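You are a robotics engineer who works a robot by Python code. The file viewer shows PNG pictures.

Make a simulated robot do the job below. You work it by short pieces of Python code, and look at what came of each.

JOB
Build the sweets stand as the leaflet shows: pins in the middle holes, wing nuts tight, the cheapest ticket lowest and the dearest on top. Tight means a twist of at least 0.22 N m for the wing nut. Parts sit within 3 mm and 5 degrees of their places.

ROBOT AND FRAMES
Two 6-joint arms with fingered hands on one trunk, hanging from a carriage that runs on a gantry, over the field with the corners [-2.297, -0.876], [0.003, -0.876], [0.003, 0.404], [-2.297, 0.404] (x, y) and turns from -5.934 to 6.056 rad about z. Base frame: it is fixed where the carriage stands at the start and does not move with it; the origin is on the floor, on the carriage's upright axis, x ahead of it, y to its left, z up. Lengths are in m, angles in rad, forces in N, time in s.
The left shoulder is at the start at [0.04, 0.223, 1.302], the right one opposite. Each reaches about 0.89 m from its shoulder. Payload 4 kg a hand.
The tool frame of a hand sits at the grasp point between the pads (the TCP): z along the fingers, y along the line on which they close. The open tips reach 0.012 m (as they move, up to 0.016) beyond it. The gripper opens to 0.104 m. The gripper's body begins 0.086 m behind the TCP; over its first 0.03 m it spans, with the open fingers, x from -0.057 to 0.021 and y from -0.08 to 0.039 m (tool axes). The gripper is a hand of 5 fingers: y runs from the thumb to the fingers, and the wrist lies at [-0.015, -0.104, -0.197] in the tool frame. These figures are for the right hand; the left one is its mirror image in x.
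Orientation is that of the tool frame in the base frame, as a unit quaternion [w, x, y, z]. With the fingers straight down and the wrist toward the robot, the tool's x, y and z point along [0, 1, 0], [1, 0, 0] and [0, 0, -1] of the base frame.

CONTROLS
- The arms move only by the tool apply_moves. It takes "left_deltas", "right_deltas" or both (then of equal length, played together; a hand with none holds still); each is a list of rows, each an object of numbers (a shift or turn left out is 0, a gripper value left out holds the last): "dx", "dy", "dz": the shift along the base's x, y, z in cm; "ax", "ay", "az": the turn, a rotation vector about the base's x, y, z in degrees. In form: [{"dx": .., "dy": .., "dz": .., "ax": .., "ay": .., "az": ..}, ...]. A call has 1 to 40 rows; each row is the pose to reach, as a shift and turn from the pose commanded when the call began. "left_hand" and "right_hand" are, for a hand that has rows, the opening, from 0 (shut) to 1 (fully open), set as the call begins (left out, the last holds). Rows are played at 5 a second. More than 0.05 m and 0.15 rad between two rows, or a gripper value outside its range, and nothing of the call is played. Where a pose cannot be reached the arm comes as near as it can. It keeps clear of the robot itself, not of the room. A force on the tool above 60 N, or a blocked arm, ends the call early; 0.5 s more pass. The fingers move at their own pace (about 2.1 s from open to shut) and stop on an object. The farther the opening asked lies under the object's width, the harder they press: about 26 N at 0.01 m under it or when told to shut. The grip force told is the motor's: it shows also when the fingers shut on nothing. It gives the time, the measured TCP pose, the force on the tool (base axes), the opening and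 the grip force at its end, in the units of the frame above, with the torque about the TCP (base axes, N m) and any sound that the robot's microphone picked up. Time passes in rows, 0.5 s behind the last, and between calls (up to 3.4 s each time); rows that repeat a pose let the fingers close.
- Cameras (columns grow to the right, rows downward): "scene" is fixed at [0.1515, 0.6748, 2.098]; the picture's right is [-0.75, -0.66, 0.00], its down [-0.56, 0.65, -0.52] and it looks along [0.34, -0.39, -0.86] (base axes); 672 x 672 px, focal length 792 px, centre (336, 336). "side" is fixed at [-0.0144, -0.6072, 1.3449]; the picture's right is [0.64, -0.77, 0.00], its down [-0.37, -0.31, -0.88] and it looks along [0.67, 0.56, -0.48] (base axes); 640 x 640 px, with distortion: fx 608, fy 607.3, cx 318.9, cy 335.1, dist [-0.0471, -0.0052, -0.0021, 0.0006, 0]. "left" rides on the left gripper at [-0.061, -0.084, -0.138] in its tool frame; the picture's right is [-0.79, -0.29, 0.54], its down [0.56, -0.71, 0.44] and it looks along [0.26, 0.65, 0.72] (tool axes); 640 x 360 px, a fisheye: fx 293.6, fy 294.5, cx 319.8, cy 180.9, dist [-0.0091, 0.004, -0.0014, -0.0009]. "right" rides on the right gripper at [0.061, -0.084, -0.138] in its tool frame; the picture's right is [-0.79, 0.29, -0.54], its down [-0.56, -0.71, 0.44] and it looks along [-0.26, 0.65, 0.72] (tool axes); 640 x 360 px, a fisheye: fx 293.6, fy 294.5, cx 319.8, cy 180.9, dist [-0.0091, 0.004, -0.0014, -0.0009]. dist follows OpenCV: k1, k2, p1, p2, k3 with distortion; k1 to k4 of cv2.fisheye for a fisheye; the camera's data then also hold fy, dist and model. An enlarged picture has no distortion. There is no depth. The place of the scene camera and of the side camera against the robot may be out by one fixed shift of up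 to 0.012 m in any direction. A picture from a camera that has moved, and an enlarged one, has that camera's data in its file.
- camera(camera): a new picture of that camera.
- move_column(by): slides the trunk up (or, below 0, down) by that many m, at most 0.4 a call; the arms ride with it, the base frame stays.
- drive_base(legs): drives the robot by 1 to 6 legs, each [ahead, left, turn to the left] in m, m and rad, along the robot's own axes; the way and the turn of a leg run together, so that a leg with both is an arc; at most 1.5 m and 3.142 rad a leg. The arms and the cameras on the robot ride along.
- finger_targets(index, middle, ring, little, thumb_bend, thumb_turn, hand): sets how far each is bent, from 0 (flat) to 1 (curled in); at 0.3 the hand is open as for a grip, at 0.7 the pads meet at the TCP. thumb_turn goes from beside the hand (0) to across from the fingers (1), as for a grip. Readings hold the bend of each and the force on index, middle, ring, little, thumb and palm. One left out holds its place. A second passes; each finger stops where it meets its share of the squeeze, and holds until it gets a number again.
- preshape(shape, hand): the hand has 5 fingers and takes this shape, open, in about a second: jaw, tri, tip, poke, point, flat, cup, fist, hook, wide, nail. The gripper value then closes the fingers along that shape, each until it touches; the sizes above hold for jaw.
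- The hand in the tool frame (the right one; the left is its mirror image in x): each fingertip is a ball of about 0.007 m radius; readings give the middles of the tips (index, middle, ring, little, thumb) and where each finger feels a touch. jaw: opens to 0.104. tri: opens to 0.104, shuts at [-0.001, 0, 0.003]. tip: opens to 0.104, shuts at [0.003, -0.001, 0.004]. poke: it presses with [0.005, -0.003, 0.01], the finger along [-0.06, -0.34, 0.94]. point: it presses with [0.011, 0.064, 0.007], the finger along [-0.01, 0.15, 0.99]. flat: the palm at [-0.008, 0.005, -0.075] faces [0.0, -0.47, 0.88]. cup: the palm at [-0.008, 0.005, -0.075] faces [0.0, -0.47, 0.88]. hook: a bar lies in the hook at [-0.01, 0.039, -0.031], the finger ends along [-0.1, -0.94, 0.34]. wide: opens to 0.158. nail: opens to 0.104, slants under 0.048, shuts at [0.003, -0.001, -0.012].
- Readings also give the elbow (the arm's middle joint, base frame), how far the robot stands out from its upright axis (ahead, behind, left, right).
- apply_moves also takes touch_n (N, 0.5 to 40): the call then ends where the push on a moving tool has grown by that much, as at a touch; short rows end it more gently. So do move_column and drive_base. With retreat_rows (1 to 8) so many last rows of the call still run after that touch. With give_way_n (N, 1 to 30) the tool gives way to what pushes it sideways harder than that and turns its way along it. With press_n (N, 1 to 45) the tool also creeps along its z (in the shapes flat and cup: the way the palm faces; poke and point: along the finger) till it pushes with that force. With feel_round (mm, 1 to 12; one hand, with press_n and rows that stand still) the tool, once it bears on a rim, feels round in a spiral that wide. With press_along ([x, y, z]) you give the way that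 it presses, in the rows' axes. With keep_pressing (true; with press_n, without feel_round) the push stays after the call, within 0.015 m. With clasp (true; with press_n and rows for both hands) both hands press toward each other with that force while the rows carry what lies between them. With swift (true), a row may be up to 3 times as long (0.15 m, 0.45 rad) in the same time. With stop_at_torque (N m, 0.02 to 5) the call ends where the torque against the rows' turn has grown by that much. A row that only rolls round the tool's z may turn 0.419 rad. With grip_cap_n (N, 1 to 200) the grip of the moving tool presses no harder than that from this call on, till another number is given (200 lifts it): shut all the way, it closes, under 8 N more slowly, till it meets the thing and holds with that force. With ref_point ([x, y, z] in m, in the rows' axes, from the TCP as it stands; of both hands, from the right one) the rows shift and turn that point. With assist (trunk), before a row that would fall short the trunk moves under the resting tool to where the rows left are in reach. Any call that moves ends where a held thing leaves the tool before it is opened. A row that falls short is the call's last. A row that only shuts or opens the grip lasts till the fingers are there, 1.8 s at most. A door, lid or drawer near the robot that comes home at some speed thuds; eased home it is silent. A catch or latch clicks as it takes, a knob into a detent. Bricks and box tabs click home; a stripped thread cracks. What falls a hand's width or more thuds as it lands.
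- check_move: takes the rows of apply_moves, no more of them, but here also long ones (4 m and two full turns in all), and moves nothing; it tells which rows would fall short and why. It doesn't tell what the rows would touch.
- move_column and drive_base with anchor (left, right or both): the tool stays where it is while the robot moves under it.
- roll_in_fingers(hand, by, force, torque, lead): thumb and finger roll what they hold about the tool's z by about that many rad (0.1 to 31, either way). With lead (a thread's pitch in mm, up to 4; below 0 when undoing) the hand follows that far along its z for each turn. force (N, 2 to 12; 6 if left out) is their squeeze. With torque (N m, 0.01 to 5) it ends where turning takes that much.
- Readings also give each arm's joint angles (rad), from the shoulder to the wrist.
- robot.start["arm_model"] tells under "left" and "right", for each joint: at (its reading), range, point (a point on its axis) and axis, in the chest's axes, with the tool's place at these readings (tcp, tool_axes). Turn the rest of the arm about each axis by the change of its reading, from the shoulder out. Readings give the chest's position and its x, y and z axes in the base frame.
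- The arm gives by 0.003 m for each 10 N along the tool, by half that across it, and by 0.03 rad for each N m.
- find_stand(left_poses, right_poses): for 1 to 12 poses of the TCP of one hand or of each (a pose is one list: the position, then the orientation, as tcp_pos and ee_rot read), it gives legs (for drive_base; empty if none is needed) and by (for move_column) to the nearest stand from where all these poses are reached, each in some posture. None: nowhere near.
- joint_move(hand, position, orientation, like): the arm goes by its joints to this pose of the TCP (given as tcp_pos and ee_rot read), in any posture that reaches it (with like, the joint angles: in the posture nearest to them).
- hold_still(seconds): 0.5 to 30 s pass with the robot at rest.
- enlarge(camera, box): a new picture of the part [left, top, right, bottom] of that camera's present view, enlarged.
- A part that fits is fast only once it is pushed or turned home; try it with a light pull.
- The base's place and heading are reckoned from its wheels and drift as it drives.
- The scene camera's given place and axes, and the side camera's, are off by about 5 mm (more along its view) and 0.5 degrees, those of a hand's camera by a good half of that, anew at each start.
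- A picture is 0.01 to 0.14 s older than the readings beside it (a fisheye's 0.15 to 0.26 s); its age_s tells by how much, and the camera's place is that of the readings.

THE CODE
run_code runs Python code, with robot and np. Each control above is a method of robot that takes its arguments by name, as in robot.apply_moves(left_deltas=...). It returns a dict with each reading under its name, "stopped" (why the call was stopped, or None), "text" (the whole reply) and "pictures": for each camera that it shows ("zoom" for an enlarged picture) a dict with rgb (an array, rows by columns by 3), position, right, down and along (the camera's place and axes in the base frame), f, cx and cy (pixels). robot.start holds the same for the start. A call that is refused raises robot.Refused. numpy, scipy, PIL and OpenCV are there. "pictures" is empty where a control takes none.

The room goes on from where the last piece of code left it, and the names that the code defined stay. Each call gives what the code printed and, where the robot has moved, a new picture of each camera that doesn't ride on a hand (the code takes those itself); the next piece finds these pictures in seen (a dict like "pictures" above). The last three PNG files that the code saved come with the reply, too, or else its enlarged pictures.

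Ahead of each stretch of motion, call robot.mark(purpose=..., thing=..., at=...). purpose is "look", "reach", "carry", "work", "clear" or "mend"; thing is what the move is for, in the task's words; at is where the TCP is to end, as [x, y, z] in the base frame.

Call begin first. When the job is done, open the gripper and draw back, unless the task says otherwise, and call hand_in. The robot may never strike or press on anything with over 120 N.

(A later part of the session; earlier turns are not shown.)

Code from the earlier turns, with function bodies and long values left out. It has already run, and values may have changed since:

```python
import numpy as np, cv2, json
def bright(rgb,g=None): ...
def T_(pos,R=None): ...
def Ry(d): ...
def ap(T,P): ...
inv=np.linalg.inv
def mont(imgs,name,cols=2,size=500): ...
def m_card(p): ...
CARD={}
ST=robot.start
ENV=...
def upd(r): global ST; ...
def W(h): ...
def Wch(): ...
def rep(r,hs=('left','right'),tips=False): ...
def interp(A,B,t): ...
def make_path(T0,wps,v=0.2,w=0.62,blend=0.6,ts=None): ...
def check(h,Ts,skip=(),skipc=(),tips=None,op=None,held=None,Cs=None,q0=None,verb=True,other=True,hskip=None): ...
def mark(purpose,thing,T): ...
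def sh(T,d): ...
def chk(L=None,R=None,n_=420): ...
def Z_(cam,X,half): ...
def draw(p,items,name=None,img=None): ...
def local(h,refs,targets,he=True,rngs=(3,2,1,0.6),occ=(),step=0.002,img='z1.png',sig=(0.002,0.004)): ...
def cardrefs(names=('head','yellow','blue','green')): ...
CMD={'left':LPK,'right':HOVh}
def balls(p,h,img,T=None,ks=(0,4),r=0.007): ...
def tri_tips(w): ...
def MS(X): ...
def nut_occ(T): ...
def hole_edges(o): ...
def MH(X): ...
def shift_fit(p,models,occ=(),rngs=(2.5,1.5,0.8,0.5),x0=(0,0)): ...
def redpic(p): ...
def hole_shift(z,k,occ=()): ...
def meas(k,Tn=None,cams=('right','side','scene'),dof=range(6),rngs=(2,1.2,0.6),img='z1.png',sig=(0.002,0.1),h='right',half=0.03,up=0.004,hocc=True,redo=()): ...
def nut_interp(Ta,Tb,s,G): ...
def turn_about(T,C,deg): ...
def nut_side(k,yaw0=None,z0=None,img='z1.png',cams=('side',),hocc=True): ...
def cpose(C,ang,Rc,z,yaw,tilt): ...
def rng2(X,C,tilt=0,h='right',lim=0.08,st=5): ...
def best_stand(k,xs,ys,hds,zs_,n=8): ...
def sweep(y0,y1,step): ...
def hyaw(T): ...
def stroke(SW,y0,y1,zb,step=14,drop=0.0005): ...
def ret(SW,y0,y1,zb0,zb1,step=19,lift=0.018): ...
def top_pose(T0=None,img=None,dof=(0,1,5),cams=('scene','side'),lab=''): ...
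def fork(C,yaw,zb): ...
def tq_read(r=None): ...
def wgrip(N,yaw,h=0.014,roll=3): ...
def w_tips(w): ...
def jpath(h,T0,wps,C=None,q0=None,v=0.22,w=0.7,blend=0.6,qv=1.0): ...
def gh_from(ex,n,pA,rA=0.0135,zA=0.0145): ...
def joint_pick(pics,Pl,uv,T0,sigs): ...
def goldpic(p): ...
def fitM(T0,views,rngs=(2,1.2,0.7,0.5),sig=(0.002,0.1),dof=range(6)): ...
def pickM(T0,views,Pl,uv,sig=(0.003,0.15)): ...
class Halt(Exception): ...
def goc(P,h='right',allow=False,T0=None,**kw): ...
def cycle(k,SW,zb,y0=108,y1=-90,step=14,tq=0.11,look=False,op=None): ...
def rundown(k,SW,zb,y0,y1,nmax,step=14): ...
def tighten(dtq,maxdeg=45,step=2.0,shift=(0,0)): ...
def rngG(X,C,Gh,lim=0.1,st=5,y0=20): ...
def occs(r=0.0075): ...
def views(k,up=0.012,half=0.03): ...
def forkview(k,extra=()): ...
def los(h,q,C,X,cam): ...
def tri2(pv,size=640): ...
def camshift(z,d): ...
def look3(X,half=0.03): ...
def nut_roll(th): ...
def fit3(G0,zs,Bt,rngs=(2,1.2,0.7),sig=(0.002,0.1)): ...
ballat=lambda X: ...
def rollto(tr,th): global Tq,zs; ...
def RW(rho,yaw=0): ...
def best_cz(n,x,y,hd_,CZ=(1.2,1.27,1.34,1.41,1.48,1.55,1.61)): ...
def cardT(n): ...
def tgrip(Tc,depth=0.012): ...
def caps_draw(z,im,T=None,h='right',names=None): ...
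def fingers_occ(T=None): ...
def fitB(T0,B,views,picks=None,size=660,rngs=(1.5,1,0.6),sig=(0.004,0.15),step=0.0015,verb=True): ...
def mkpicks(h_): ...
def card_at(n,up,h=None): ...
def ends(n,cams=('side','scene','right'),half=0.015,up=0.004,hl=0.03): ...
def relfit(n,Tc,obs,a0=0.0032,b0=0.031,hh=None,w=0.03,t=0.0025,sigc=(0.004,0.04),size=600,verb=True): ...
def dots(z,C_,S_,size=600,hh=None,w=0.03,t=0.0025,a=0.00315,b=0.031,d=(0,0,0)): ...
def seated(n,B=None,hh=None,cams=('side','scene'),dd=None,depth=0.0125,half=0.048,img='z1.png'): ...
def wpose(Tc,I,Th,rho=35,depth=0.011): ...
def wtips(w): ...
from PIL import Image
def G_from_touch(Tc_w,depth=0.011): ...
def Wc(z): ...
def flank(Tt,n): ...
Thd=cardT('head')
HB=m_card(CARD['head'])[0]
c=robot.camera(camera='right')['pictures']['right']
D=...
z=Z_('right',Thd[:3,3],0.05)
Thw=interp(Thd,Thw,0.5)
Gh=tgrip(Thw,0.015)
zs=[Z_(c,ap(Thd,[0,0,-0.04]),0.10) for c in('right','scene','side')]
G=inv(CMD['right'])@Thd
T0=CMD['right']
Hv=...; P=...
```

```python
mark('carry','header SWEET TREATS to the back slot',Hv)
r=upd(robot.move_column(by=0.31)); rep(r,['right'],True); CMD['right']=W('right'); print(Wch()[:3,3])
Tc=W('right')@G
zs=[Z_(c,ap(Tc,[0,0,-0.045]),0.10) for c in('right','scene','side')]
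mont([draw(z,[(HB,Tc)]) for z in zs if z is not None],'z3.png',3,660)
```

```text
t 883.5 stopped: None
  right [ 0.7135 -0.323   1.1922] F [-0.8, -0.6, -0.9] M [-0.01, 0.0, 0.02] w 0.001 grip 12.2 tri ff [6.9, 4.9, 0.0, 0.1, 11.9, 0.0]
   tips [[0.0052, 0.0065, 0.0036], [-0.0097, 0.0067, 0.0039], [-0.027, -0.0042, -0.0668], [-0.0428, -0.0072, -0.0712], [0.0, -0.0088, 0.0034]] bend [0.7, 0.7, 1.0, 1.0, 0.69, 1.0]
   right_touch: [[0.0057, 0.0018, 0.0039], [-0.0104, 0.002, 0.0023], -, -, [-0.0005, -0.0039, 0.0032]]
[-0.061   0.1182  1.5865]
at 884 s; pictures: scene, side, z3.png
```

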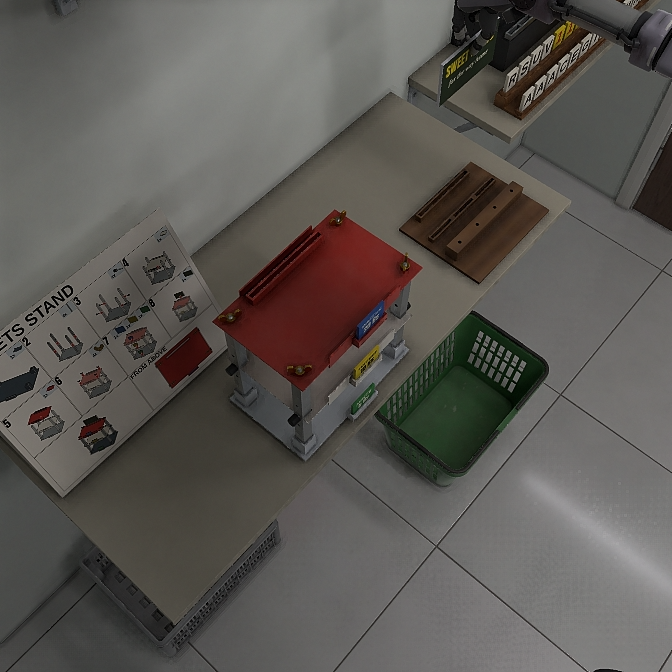

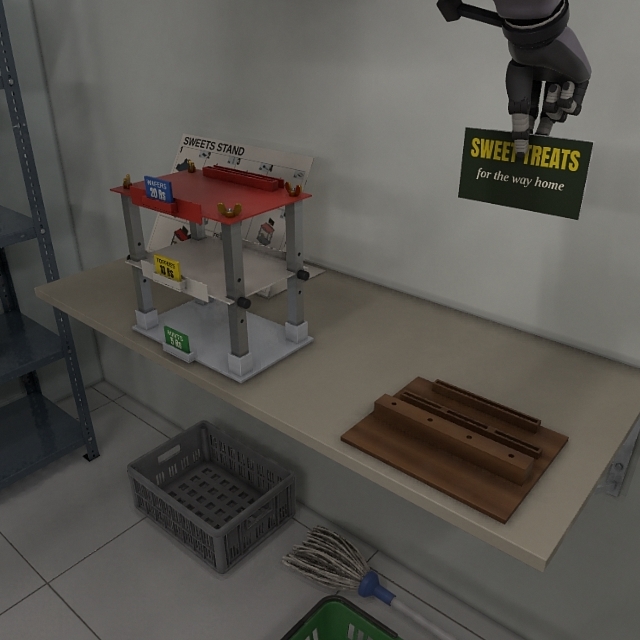

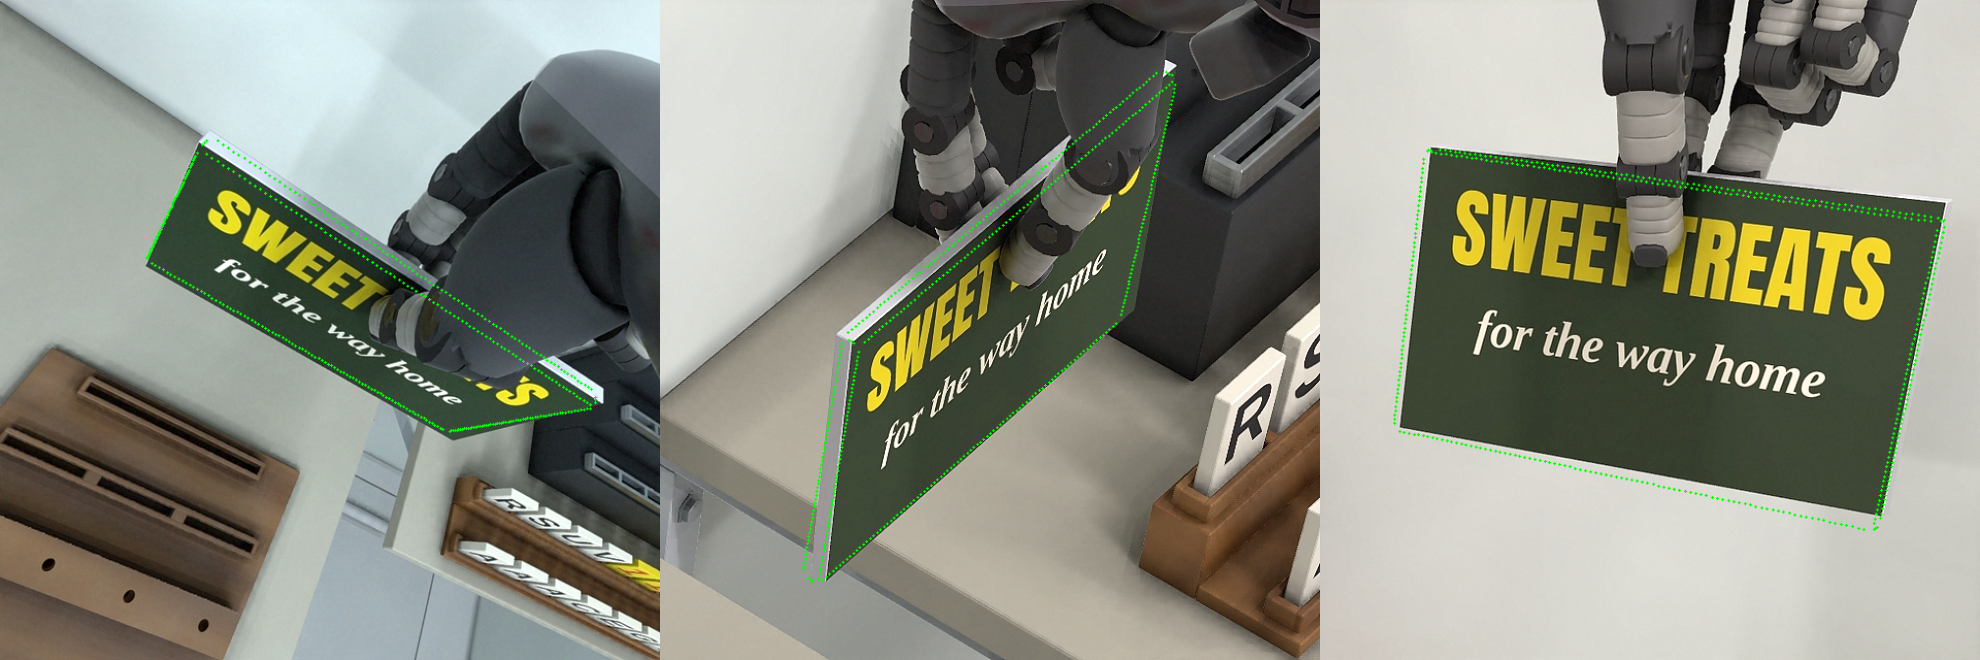

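```python
hw,ht,hh_=0.0799,0.003,0.09
FLT,FRT,FLB,FRB,BLT,BRT,BLB=[-ht,hw,0],[-ht,-hw,0],[-ht,hw,-hh_],[-ht,-hw,-hh_],[ht,hw,0],[ht,-hw,0],[ht,hw,-hh_]
pk=[([FLT,BLT,FLB,FRB,FRT,BRT],[(198,143),(205,130),(145,265),(453,439),(603,403),(603,389)]),
([FLT,BLT,FLB,FRT],[(849-660,341),(835-660,332),(827-660,580),(1177-660,66)]),
([FLT,FLB,FRB,FRT],[(1430-1320,148),(1400-1320,427),(1878-1320,515),(1946-1320,203)])]
Tf,ims,Ts=fitB(Tc,HB,[(zs[0],0.0003,()),(zs[1],0.003,()),(zs[2],0.003,())],picks=pk,size=660,rngs=(),sig=(0.004,0.05))
G=inv(Wc(zs[0]))@Tf; print(np.round(G,4)); mont(ims,'z3.png',3,660)
T1=CMD['right']; Hv=card_at('head',0.010,0.09)@inv(G)
P=make_path(T1,[sh(Hv,[0,-0.12,0.024]),sh(Hv,[0,-0.02,0.014]),Hv],v=0.18,w=0.5,blend=0.6)
check('right',P,held=(HB,G)); check('right',P[:-4],held=(HB,G)); print(chk(R=P),Hv)
```

```text
picks res [-0.4 -0.3  1.5 -0.2 -0.2  0.1 -0.5  0.2 -0.3  0.6 -0.2 -0.2  1.   0.2 -0.1  0.2 -0.9  0.5 -0.1 -0.9 -0.3 -0.5 -0.4  0.3  1.1  0.6 -0.6 -0.3]
  fitB d [0.7 1.3 2.2] [-1.5  2.4 -0.6] shifts [-0.   0.   0.   1.  -0.9  0.2  2.9 -0.8  0.5] n 
[[-0.0089  0.9997  0.0239  0.0003]
 [ 0.9991  0.008   0.041   0.0006]
 [ 0.0408  0.0243 -0.9989 -0.0146]
 [ 0.      0.      0.      1.    ]]
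  right 17 rows; margin 0.41 maxdq 0.09 clear (0.0742, 'red', 't4', 16) self (0.336, 'upper', 'upper', 0) held (0.01, 'red', 16) q [ 0.65  0.    1.07 -0.3  -1.1   0.53]
  right 13 rows; margin 0.56 maxdq 0.09 clear (0.0918, 'nutP+-', 't1', 12) self (0.336, 'upper', 'upper', 0) held (0.0262, 'nutP+-', 12) q [ 0.55  0.16  1.3  -0.12 -1.21  0.44]
  check_move: every row is in reach
True [[-0.0218  0.9989  0.0405  0.6957]
 [ 0.9995  0.0208  0.0248  0.161 ]
 [ 0.0239  0.041  -0.9989  1.1712]
 [ 0.      0.      0.      1.    ]]
at 884 s; pictures: scene, side, z3.png
```

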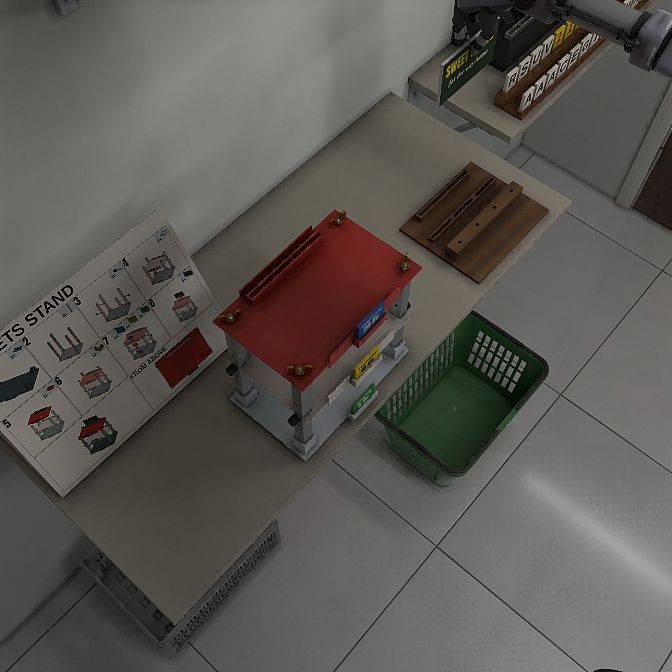

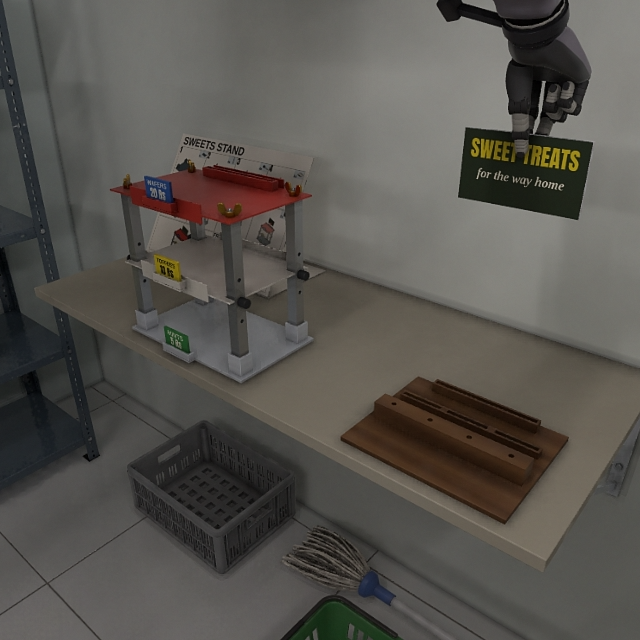

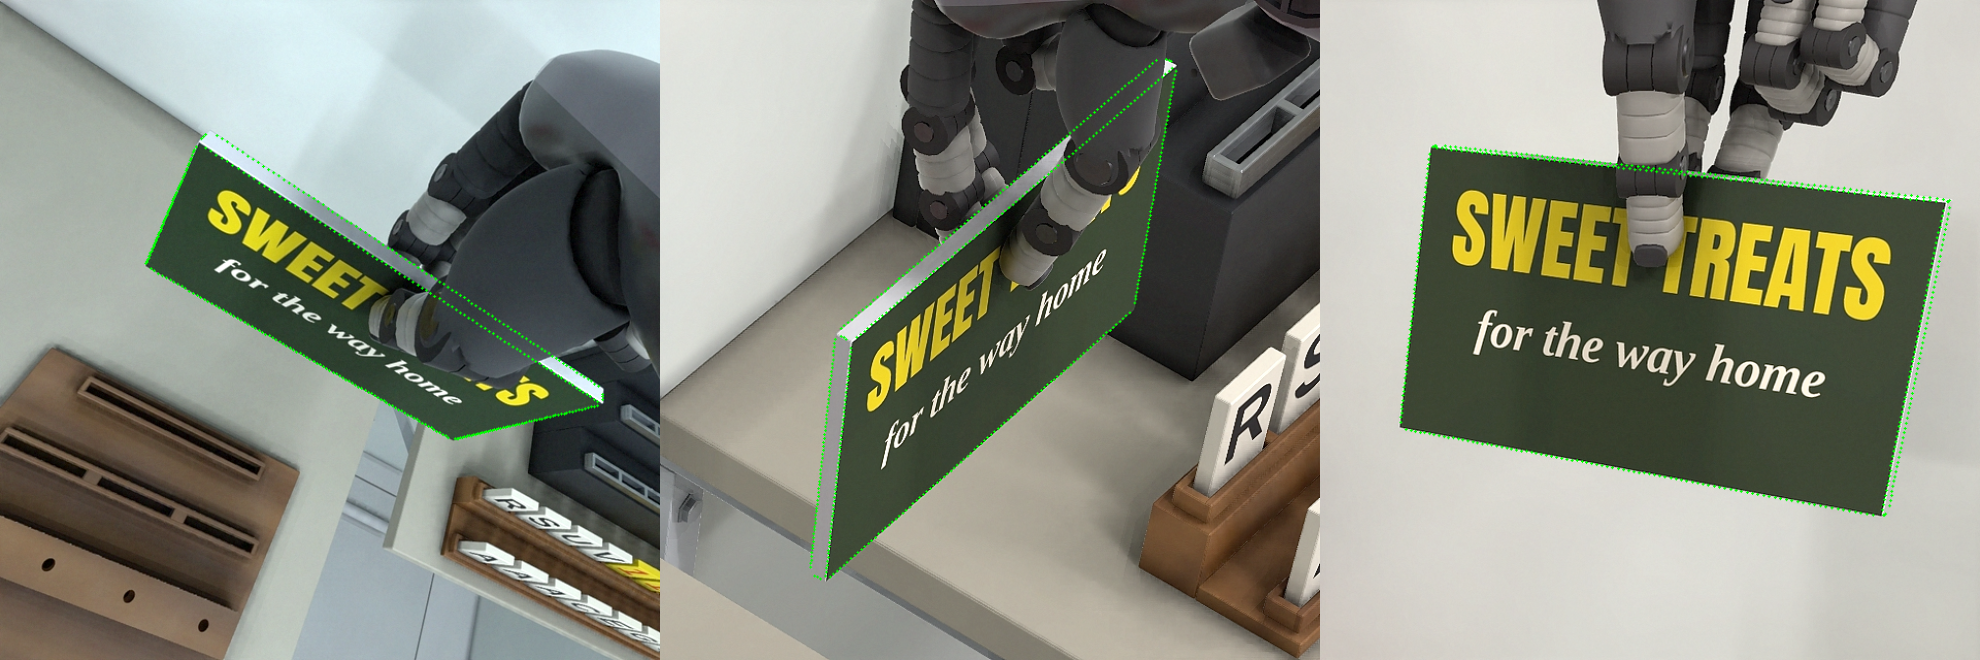

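```python
r=goc(P,tips=True)
E=ends('head',half=0.016,up=0.005,hl=0.08)
Tc=Wc(E[('right',1)])@G
keys=[('side',1),('scene',1),('right',1),('side',-1),('scene',-1),('right',-1)]
mont([np.ascontiguousarray(bright(E[k]['rgb'])) if E[k] is not None else np.zeros((600,600,3),np.uint8) for k in keys],'z1.png',3,600)
```

```text
t 887.4 stopped: None
  right [0.697  0.1589 1.1728] F [0.4, 0.4, -0.4] M [0.01, -0.01, 0.03] w 0.0003 grip 12.8 tri ff [6.9, 4.3, 0.0, 0.1, 11.1, 0.0]
   tips [[0.0052, 0.0065, 0.0036], [-0.0097, 0.0067, 0.0039], [-0.027, -0.0042, -0.0668], [-0.0428, -0.0072, -0.0712], [0.0, -0.0088, 0.0034]] bend [0.69, 0.7, 1.0, 1.0, 0.69, 1.0]
   right_touch: [[0.0061, 0.0031, 0.0039], [-0.0099, 0.0025, 0.0026], -, -, [0.0001, -0.0042, 0.0029]] | right joints allow a turn about the tool's z of: [1.047, -1.396]
at 887 s; pictures: scene, side, z1.png
```

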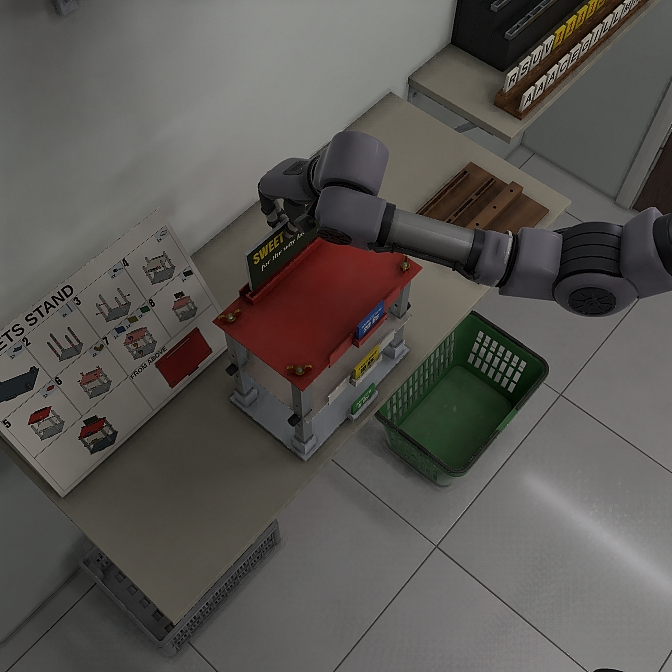

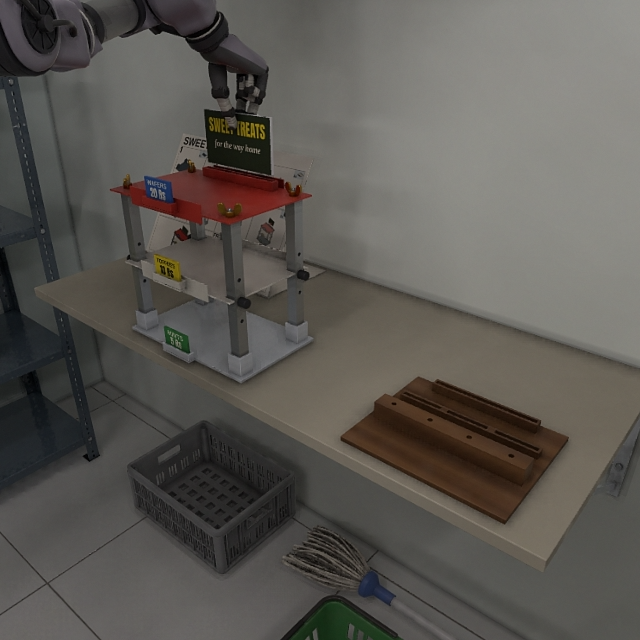

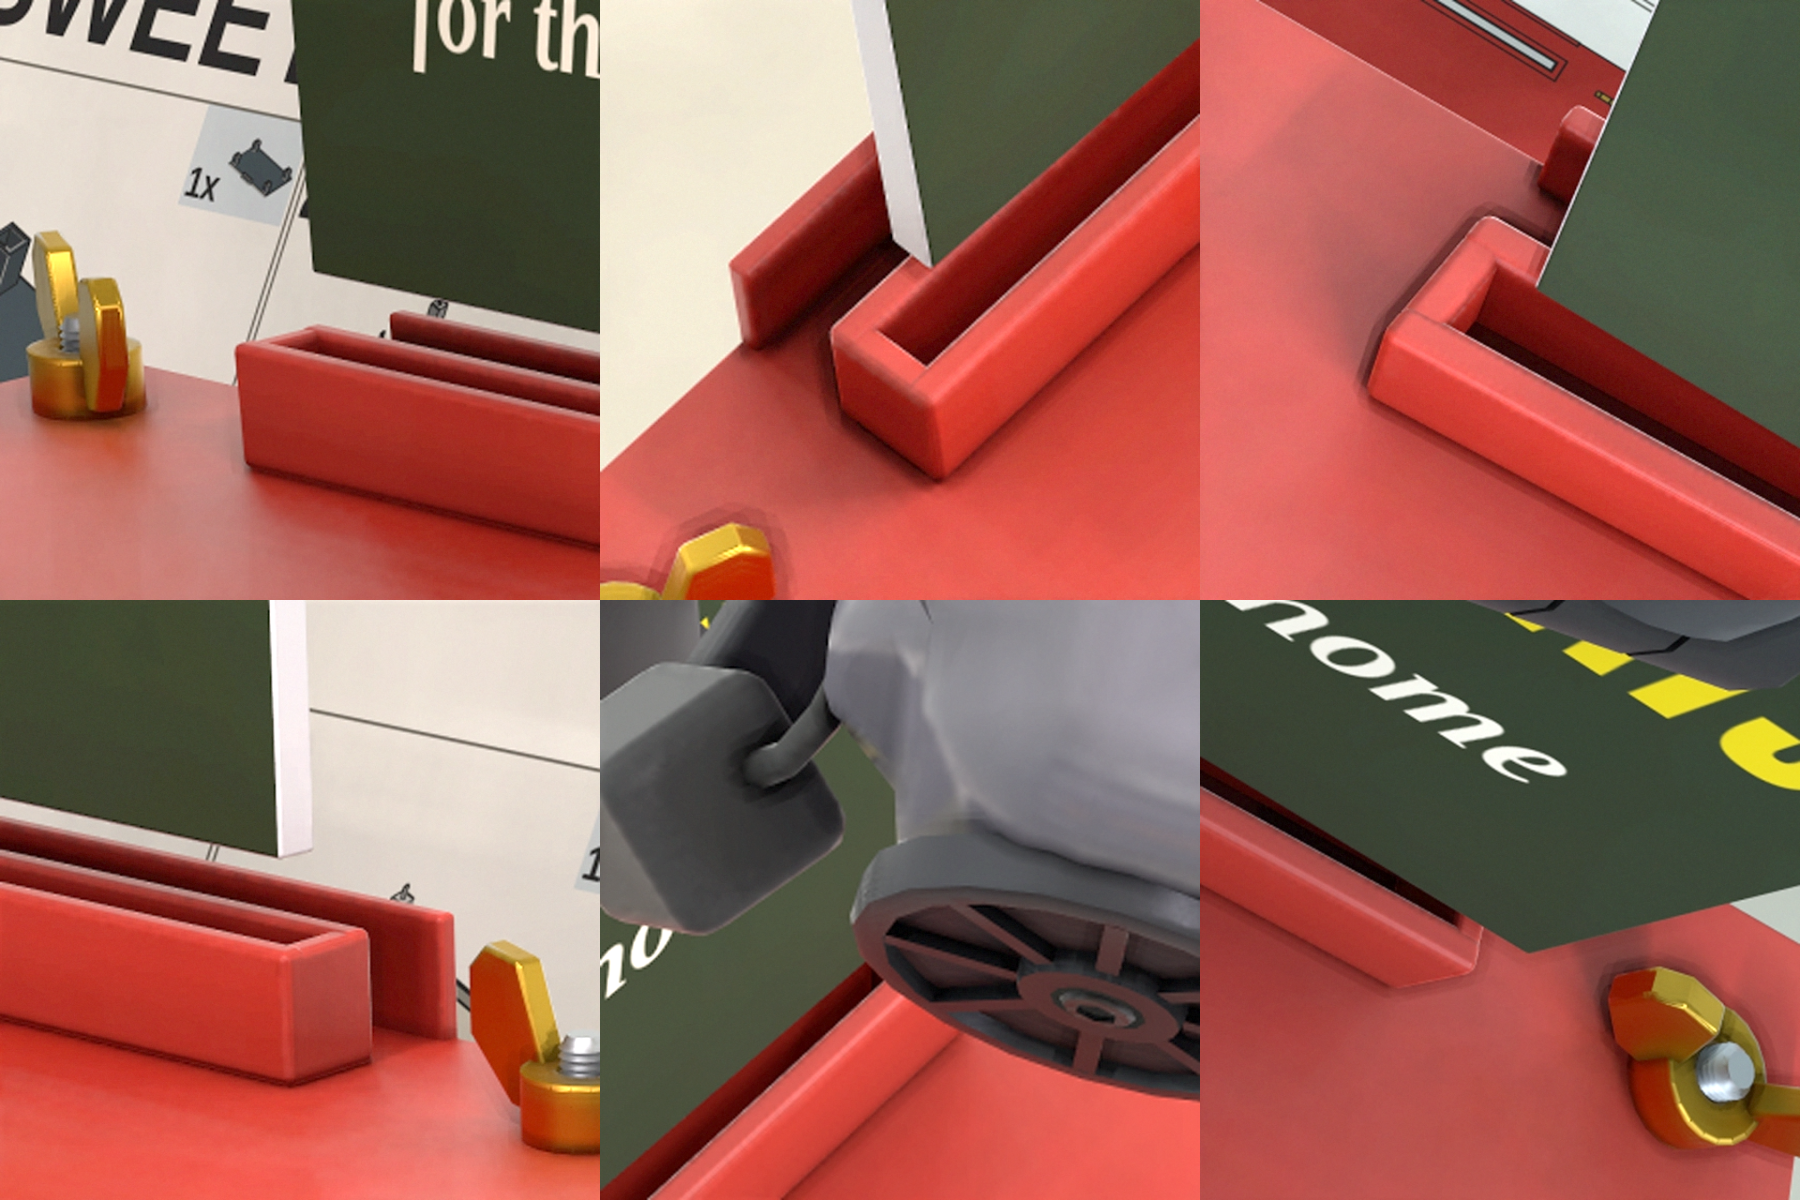

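```python
obs=[(E[('side',1)],'C',(-1,1,1),(314,270)),(E[('side',1)],'S',(-1,1,0),(273,342)),(E[('side',1)],'S',(1,1,0),(320,331)),
(E[('scene',1)],'C',(-1,1,1),(331,268)),(E[('scene',1)],'C',(1,1,1),(293,238)),(E[('scene',1)],'S',(1,1,0),(276,330)),(E[('scene',1)],'S',(-1,1,0),(324,367)),
(E[('right',1)],'C',(-1,1,1),(338,287)),(E[('right',1)],'S',(1,1,0),(296,262)),(E[('right',1)],'S',(-1,1,0),(245,323)),
(E[('side',-1)],'C',(-1,-1,1),(279,257)),(E[('side',-1)],'C',(1,-1,1),(313,251)),(E[('side',-1)],'S',(-1,-1,0),(289,345)),(E[('side',-1)],'S',(1,-1,0),(338,333)),
(E[('right',-1)],'C',(-1,-1,1),(329,353)),(E[('right',-1)],'S',(-1,-1,0),(259,327))]
HK=dict(a0=0.0036,b0=0.081,hh=0.09,w=0.0799,t=0.0029)
Cf,Sf=relfit('head',Tc,obs,sigc=(0.004,0.02),**HK); print(np.round(inv(Sf)@Cf,4))
zs=[Z_(c,ap(Cf,[0,0,-0.045]),0.10) for c in('right','scene','side')]
mont([draw(z,[(HB,Cf)]) for z in zs],'z3.png',3,660)
```

```text
res [ 0.1 -0.1  0.1  0.1 -0.2  0.1  0.   0.1  0.   0.  -0.2 -0.1  0.2 -0.  -0.   0.1  0.  -0.1 -0.   0.1 -0.   0.1  0.1 -0.2  0.1  0.1 -0.5 -0.1 -0.1  0.   0.2
 -0. ]
  slot 7.6 x 163.1 yaw +0.24 {'right': [0.6, 1.8, -0.4], 'scene': [-0.7, 0.7, -0.7], 'side': [0.1, -0.2, 0.7]}
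  card bottom in slot frame: left [ 2.33 76.01  9.49] right [ -4.34 -83.64  11.19] lean 0.7 sd [0.87 0.17 0.17]
[[ 0.9991  0.0417  0.0114  0.    ]
 [-0.0419  0.9991  0.0102 -0.0029]
 [-0.011  -0.0107  0.9999  0.1003]
 [ 0.      0.      0.      1.    ]]
at 887 s; pictures: z3.png
```

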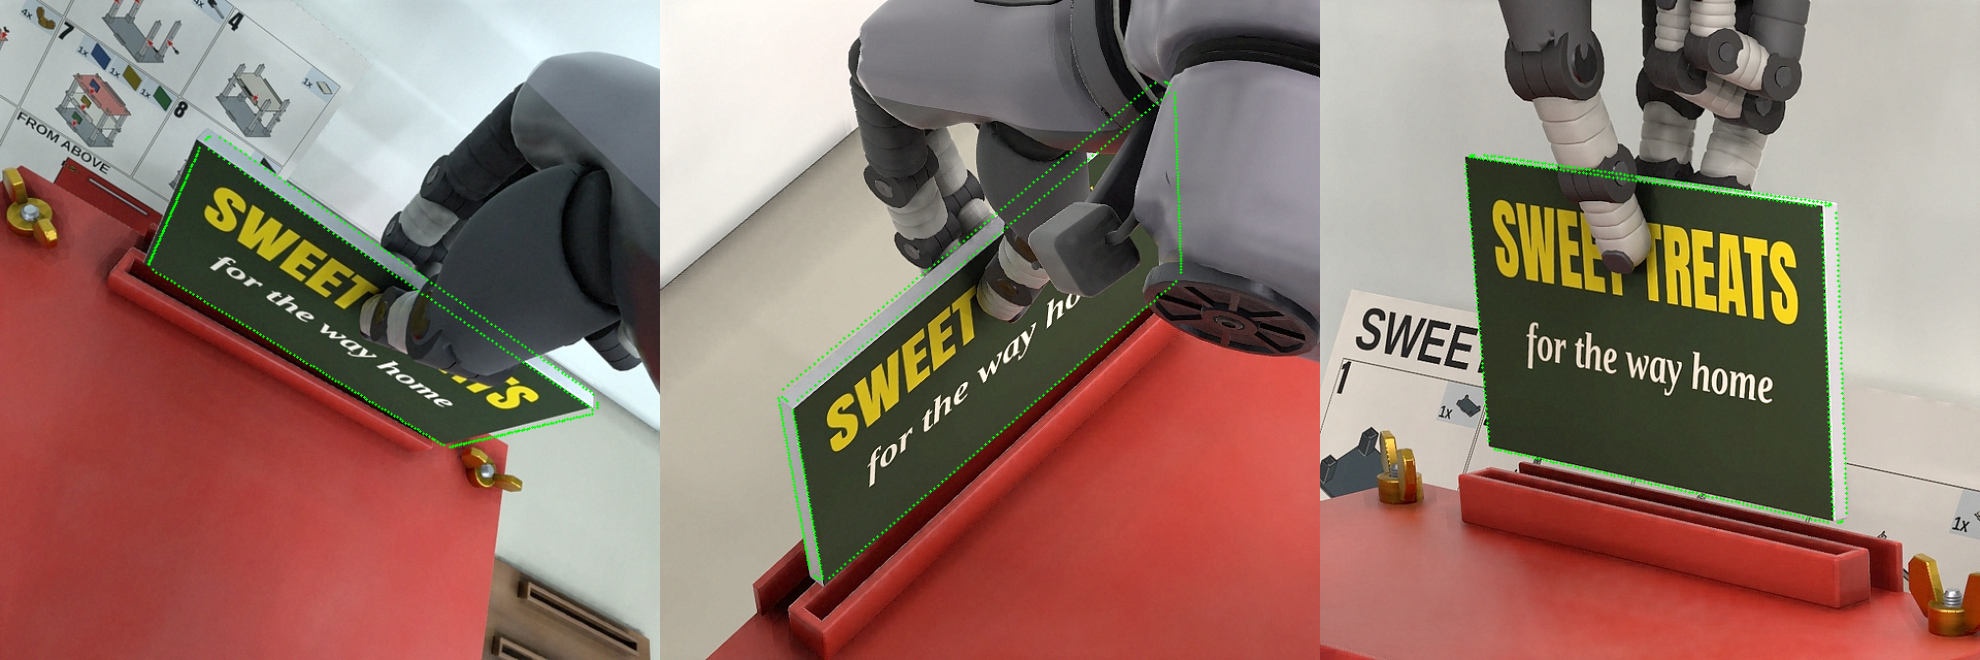

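```python
Dc=Sf@T_([0,0,0.0035],Ry(0.4))@T_([0,0,0.09])@inv(Cf); T2=Dc@CMD['right']
P=make_path(CMD['right'],[T2],ts=[0.7],blend=0.3); check('right',P,held=(HB,G))
r=goc(P,touch_n=2.0,allow=True)
C2=Dc@Cf
E=ends('head',half=0.012,up=0.002,hl=0.08)
mont([np.ascontiguousarray(bright(E[k]['rgb'])) if E[k] is not None else np.zeros((600,600,3),np.uint8) for k in keys],'z1.png',3,600)
```

```text
right 5 rows; margin 0.41 maxdq 0.01 clear (0.0673, 'red', 't4', 4) self (0.336, 'upper', 'upper', 0) held (0.0024, 'red', 4) q [ 0.64  0.01  1.06 -0.27 -1.06  0.49]
t 888.8 stopped: None
  right [0.6968 0.1616 1.1655] F [0.0, 1.0, -0.8] M [0.05, -0.02, 0.03] w 0.0003 grip 11.5 tri ff [7.0, 4.7, 0.1, 0.0, 11.8, 0.1]
   right_touch: [[0.0067, 0.0032, 0.0038], [-0.0098, 0.0027, 0.0026], -, -, [-0.0004, -0.0041, 0.0034]] | right joints allow a turn about the tool's z of: [1.047, -1.396]
at 889 s; pictures: scene, side, z1.png
```

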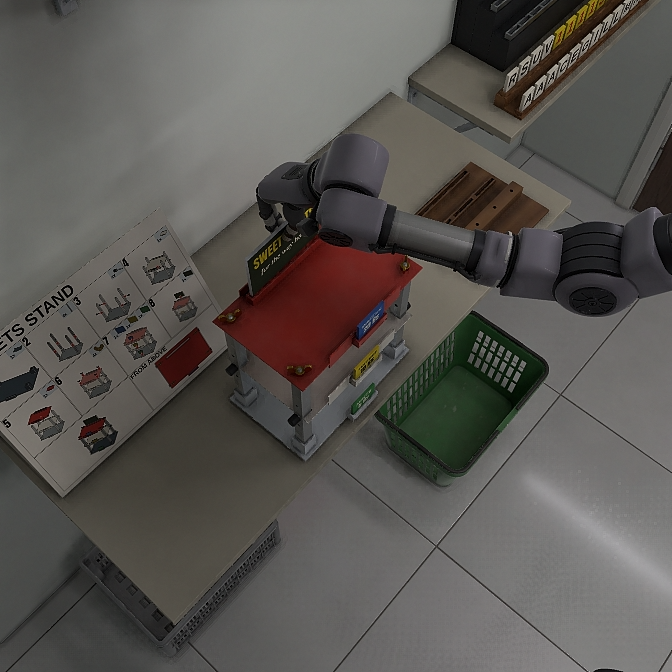

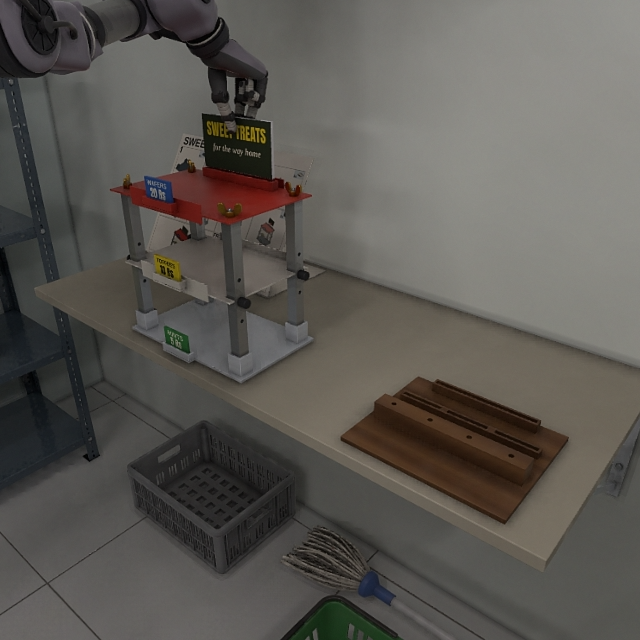

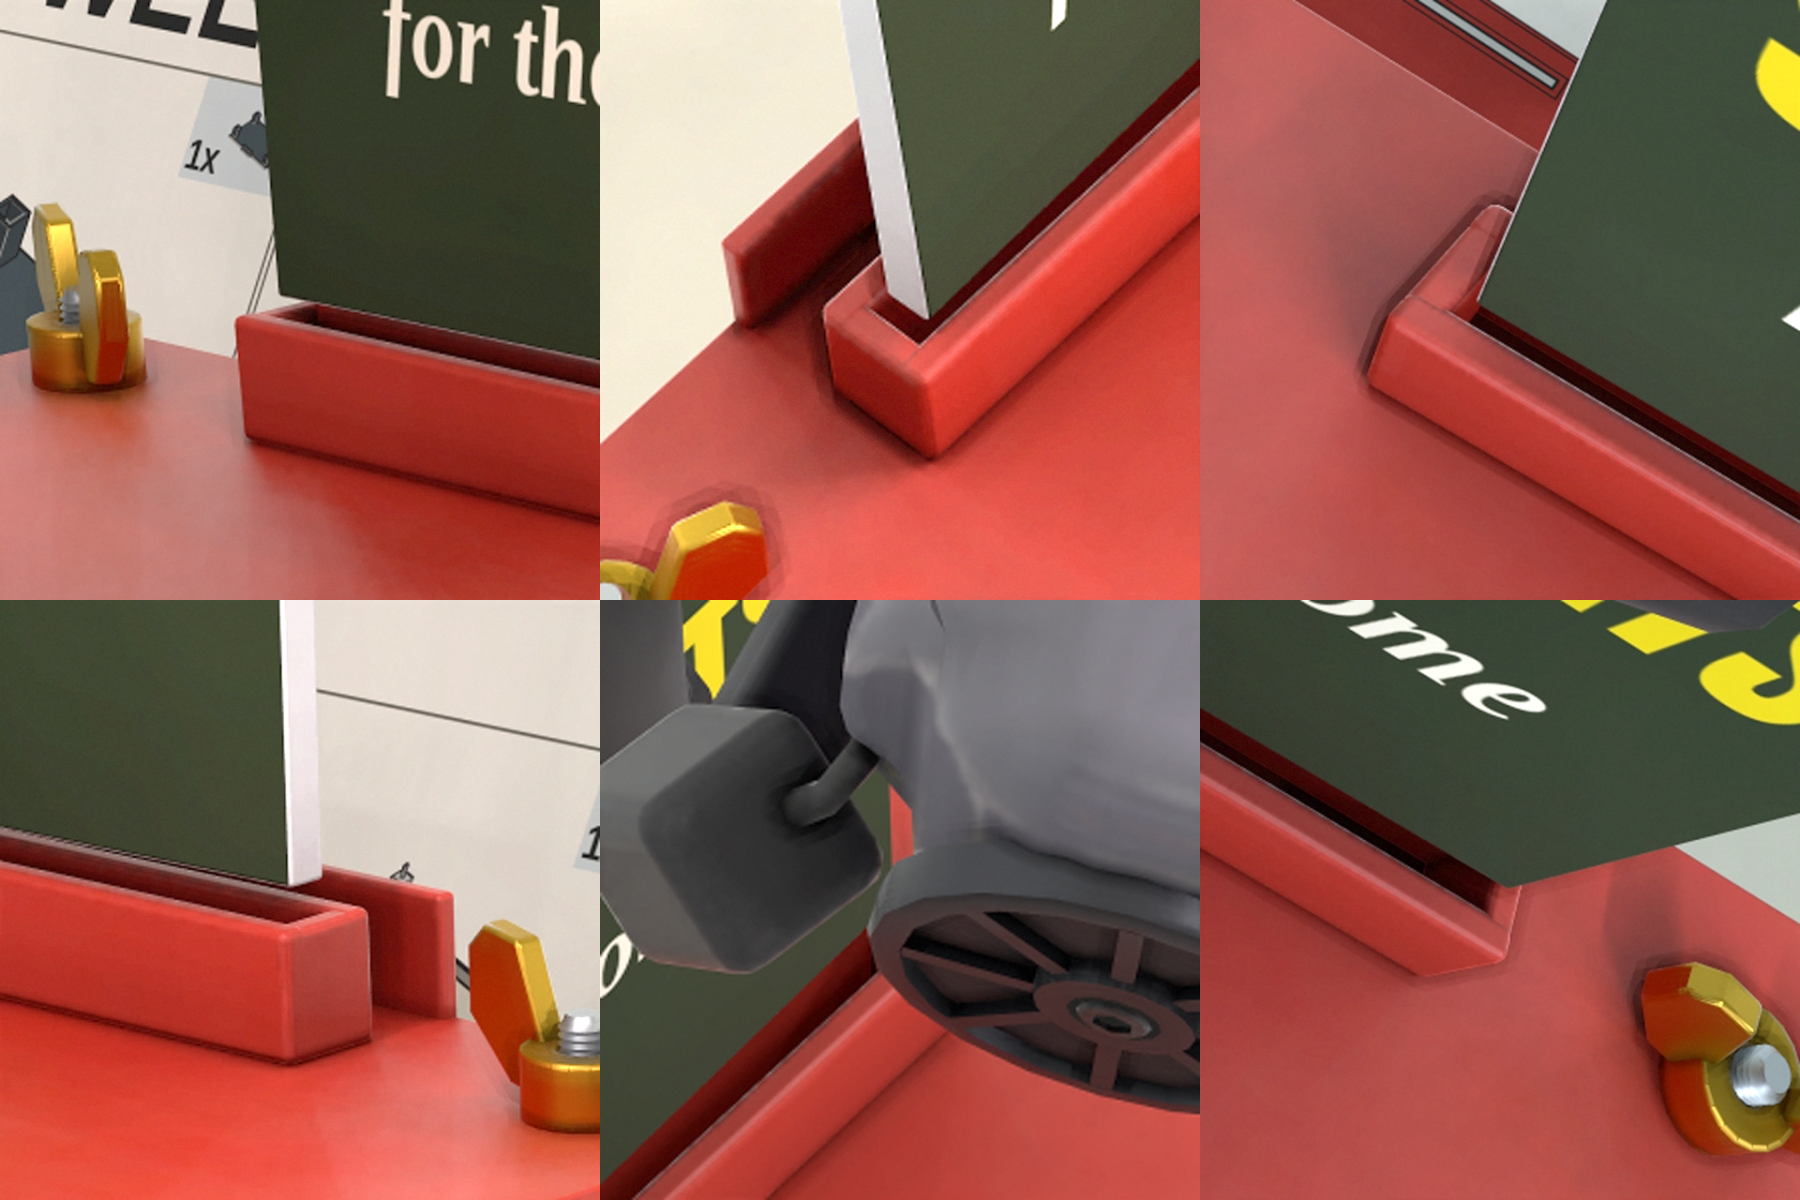

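```python
obs=[(E[('side',1)],'C',(-1,1,1),(279,293)),(E[('side',1)],'S',(-1,1,0),(273,314)),
(E[('scene',1)],'C',(-1,1,1),(329,320)),(E[('scene',1)],'C',(1,1,1),(287,291)),(E[('scene',1)],'S',(1,1,0),(268,308)),(E[('scene',1)],'S',(-1,1,0),(317,345)),
(E[('right',1)],'C',(-1,1,1),(279,303)),(E[('right',1)],'S',(-1,1,0),(250,311)),
(E[('side',-1)],'C',(-1,-1,1),(290,287)),(E[('side',-1)],'C',(1,-1,1),(323,280)),(E[('side',-1)],'S',(-1,-1,0),(290,324)),(E[('side',-1)],'S',(1,-1,0),(339,311)),
(E[('right',-1)],'C',(-1,-1,1),(307,287)),(E[('right',-1)],'S',(-1,-1,0),(286,313))]
Cf2,Sf2=relfit('head',C2,obs,sigc=(0.003,0.012),**HK); print(np.round(inv(Sf2)@Cf2,4))
```

```text
res [ 0.1  0.  -0.1  0.3 -0.2 -0.1  0.1 -0.  -0.1 -0.   0.3  0.2 -0.2  0.1  0.3 -0.2  0.1  0.   0.1 -0.2  0.1 -0.  -0.4 -0.1 -0.3  0.1  0.2 -0. ]
  slot 7.8 x 162.7 yaw +0.58 {'right': [1.7, 1.3, 1.1], 'scene': [-0.4, 0.9, -0.6], 'side': [0.2, -0.1, 0.6]}
  card bottom in slot frame: left [-0.9  79.67  3.19] right [  0.56 -80.12   3.76] lean 0.6 sd [0.57 0.18 0.18]
[[ 0.9999 -0.0091  0.0111  0.0008]
 [ 0.0091  1.      0.0037  0.0001]
 [-0.0111 -0.0036  0.9999  0.0935]
 [ 0.      0.      0.      1.    ]]
at 889 s; pictures: none, as the robot has not moved
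```

```python
Dc2=Sf2@T_([0,0,0.0028],Ry(0.5))@T_([0,0,0.09])@inv(Cf2); T3=interp(CMD['right'],Dc2@CMD['right'],0.85)
mark('work','header SWEET TREATS into the back slot',sh(T3,[0,0,-0.019]))
P=[T3,sh(T3,[0,0,-0.0008])]+[sh(T3,[0,0,-d]) for d in (0.002,0.004,0.007,0.0105,0.014,0.017,0.019,0.0205)]
r=goc(P,touch_n=3.0,allow=True,tips=True); print(W('right')[:3,3]-T3[:3,3])
E=ends('head',half=0.012,up=0.002,hl=0.08)
mont([np.ascontiguousarray(bright(E[k]['rgb'])) if E[k] is not None else np.zeros((600,600,3),np.uint8) for k in keys],'z1.png',3,600)
```

```text
t 890.8 stopped: stopped in row 7 (right hand): the force on the tool changed by as much as was asked; the commanded pose now lies on the row's line, as far along as the tool got
  right [0.6968 0.164  1.157 ] F [0.0, 2.2, 0.5] M [-0.04, -0.01, -0.03] w 0.0004 grip 12.1 tri ff [7.1, 5.0, 0.1, 0.0, 12.2, 0.0]
   tips [[0.0052, 0.0065, 0.0036], [-0.0097, 0.0067, 0.0039], [-0.027, -0.0042, -0.0668], [-0.0428, -0.0072, -0.0712], [0.0, -0.0088, 0.0034]] bend [0.69, 0.7, 1.0, 1.0, 0.69, 1.0]
   right_touch: [[0.0053, 0.0034, 0.0034], [-0.0105, 0.0018, 0.0029], -, -, [0.0001, -0.0037, 0.0035]] | right joints allow a turn about the tool's z of: [0.873, -1.396] | stopped in row 7 (right hand): the force on the tool changed by as much as was asked; the commanded pose now lies on the row's line, as far along as the tool got
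[ 0.0005  0.     -0.0068]
at 891 s; pictures: scene, side, z1.png
```

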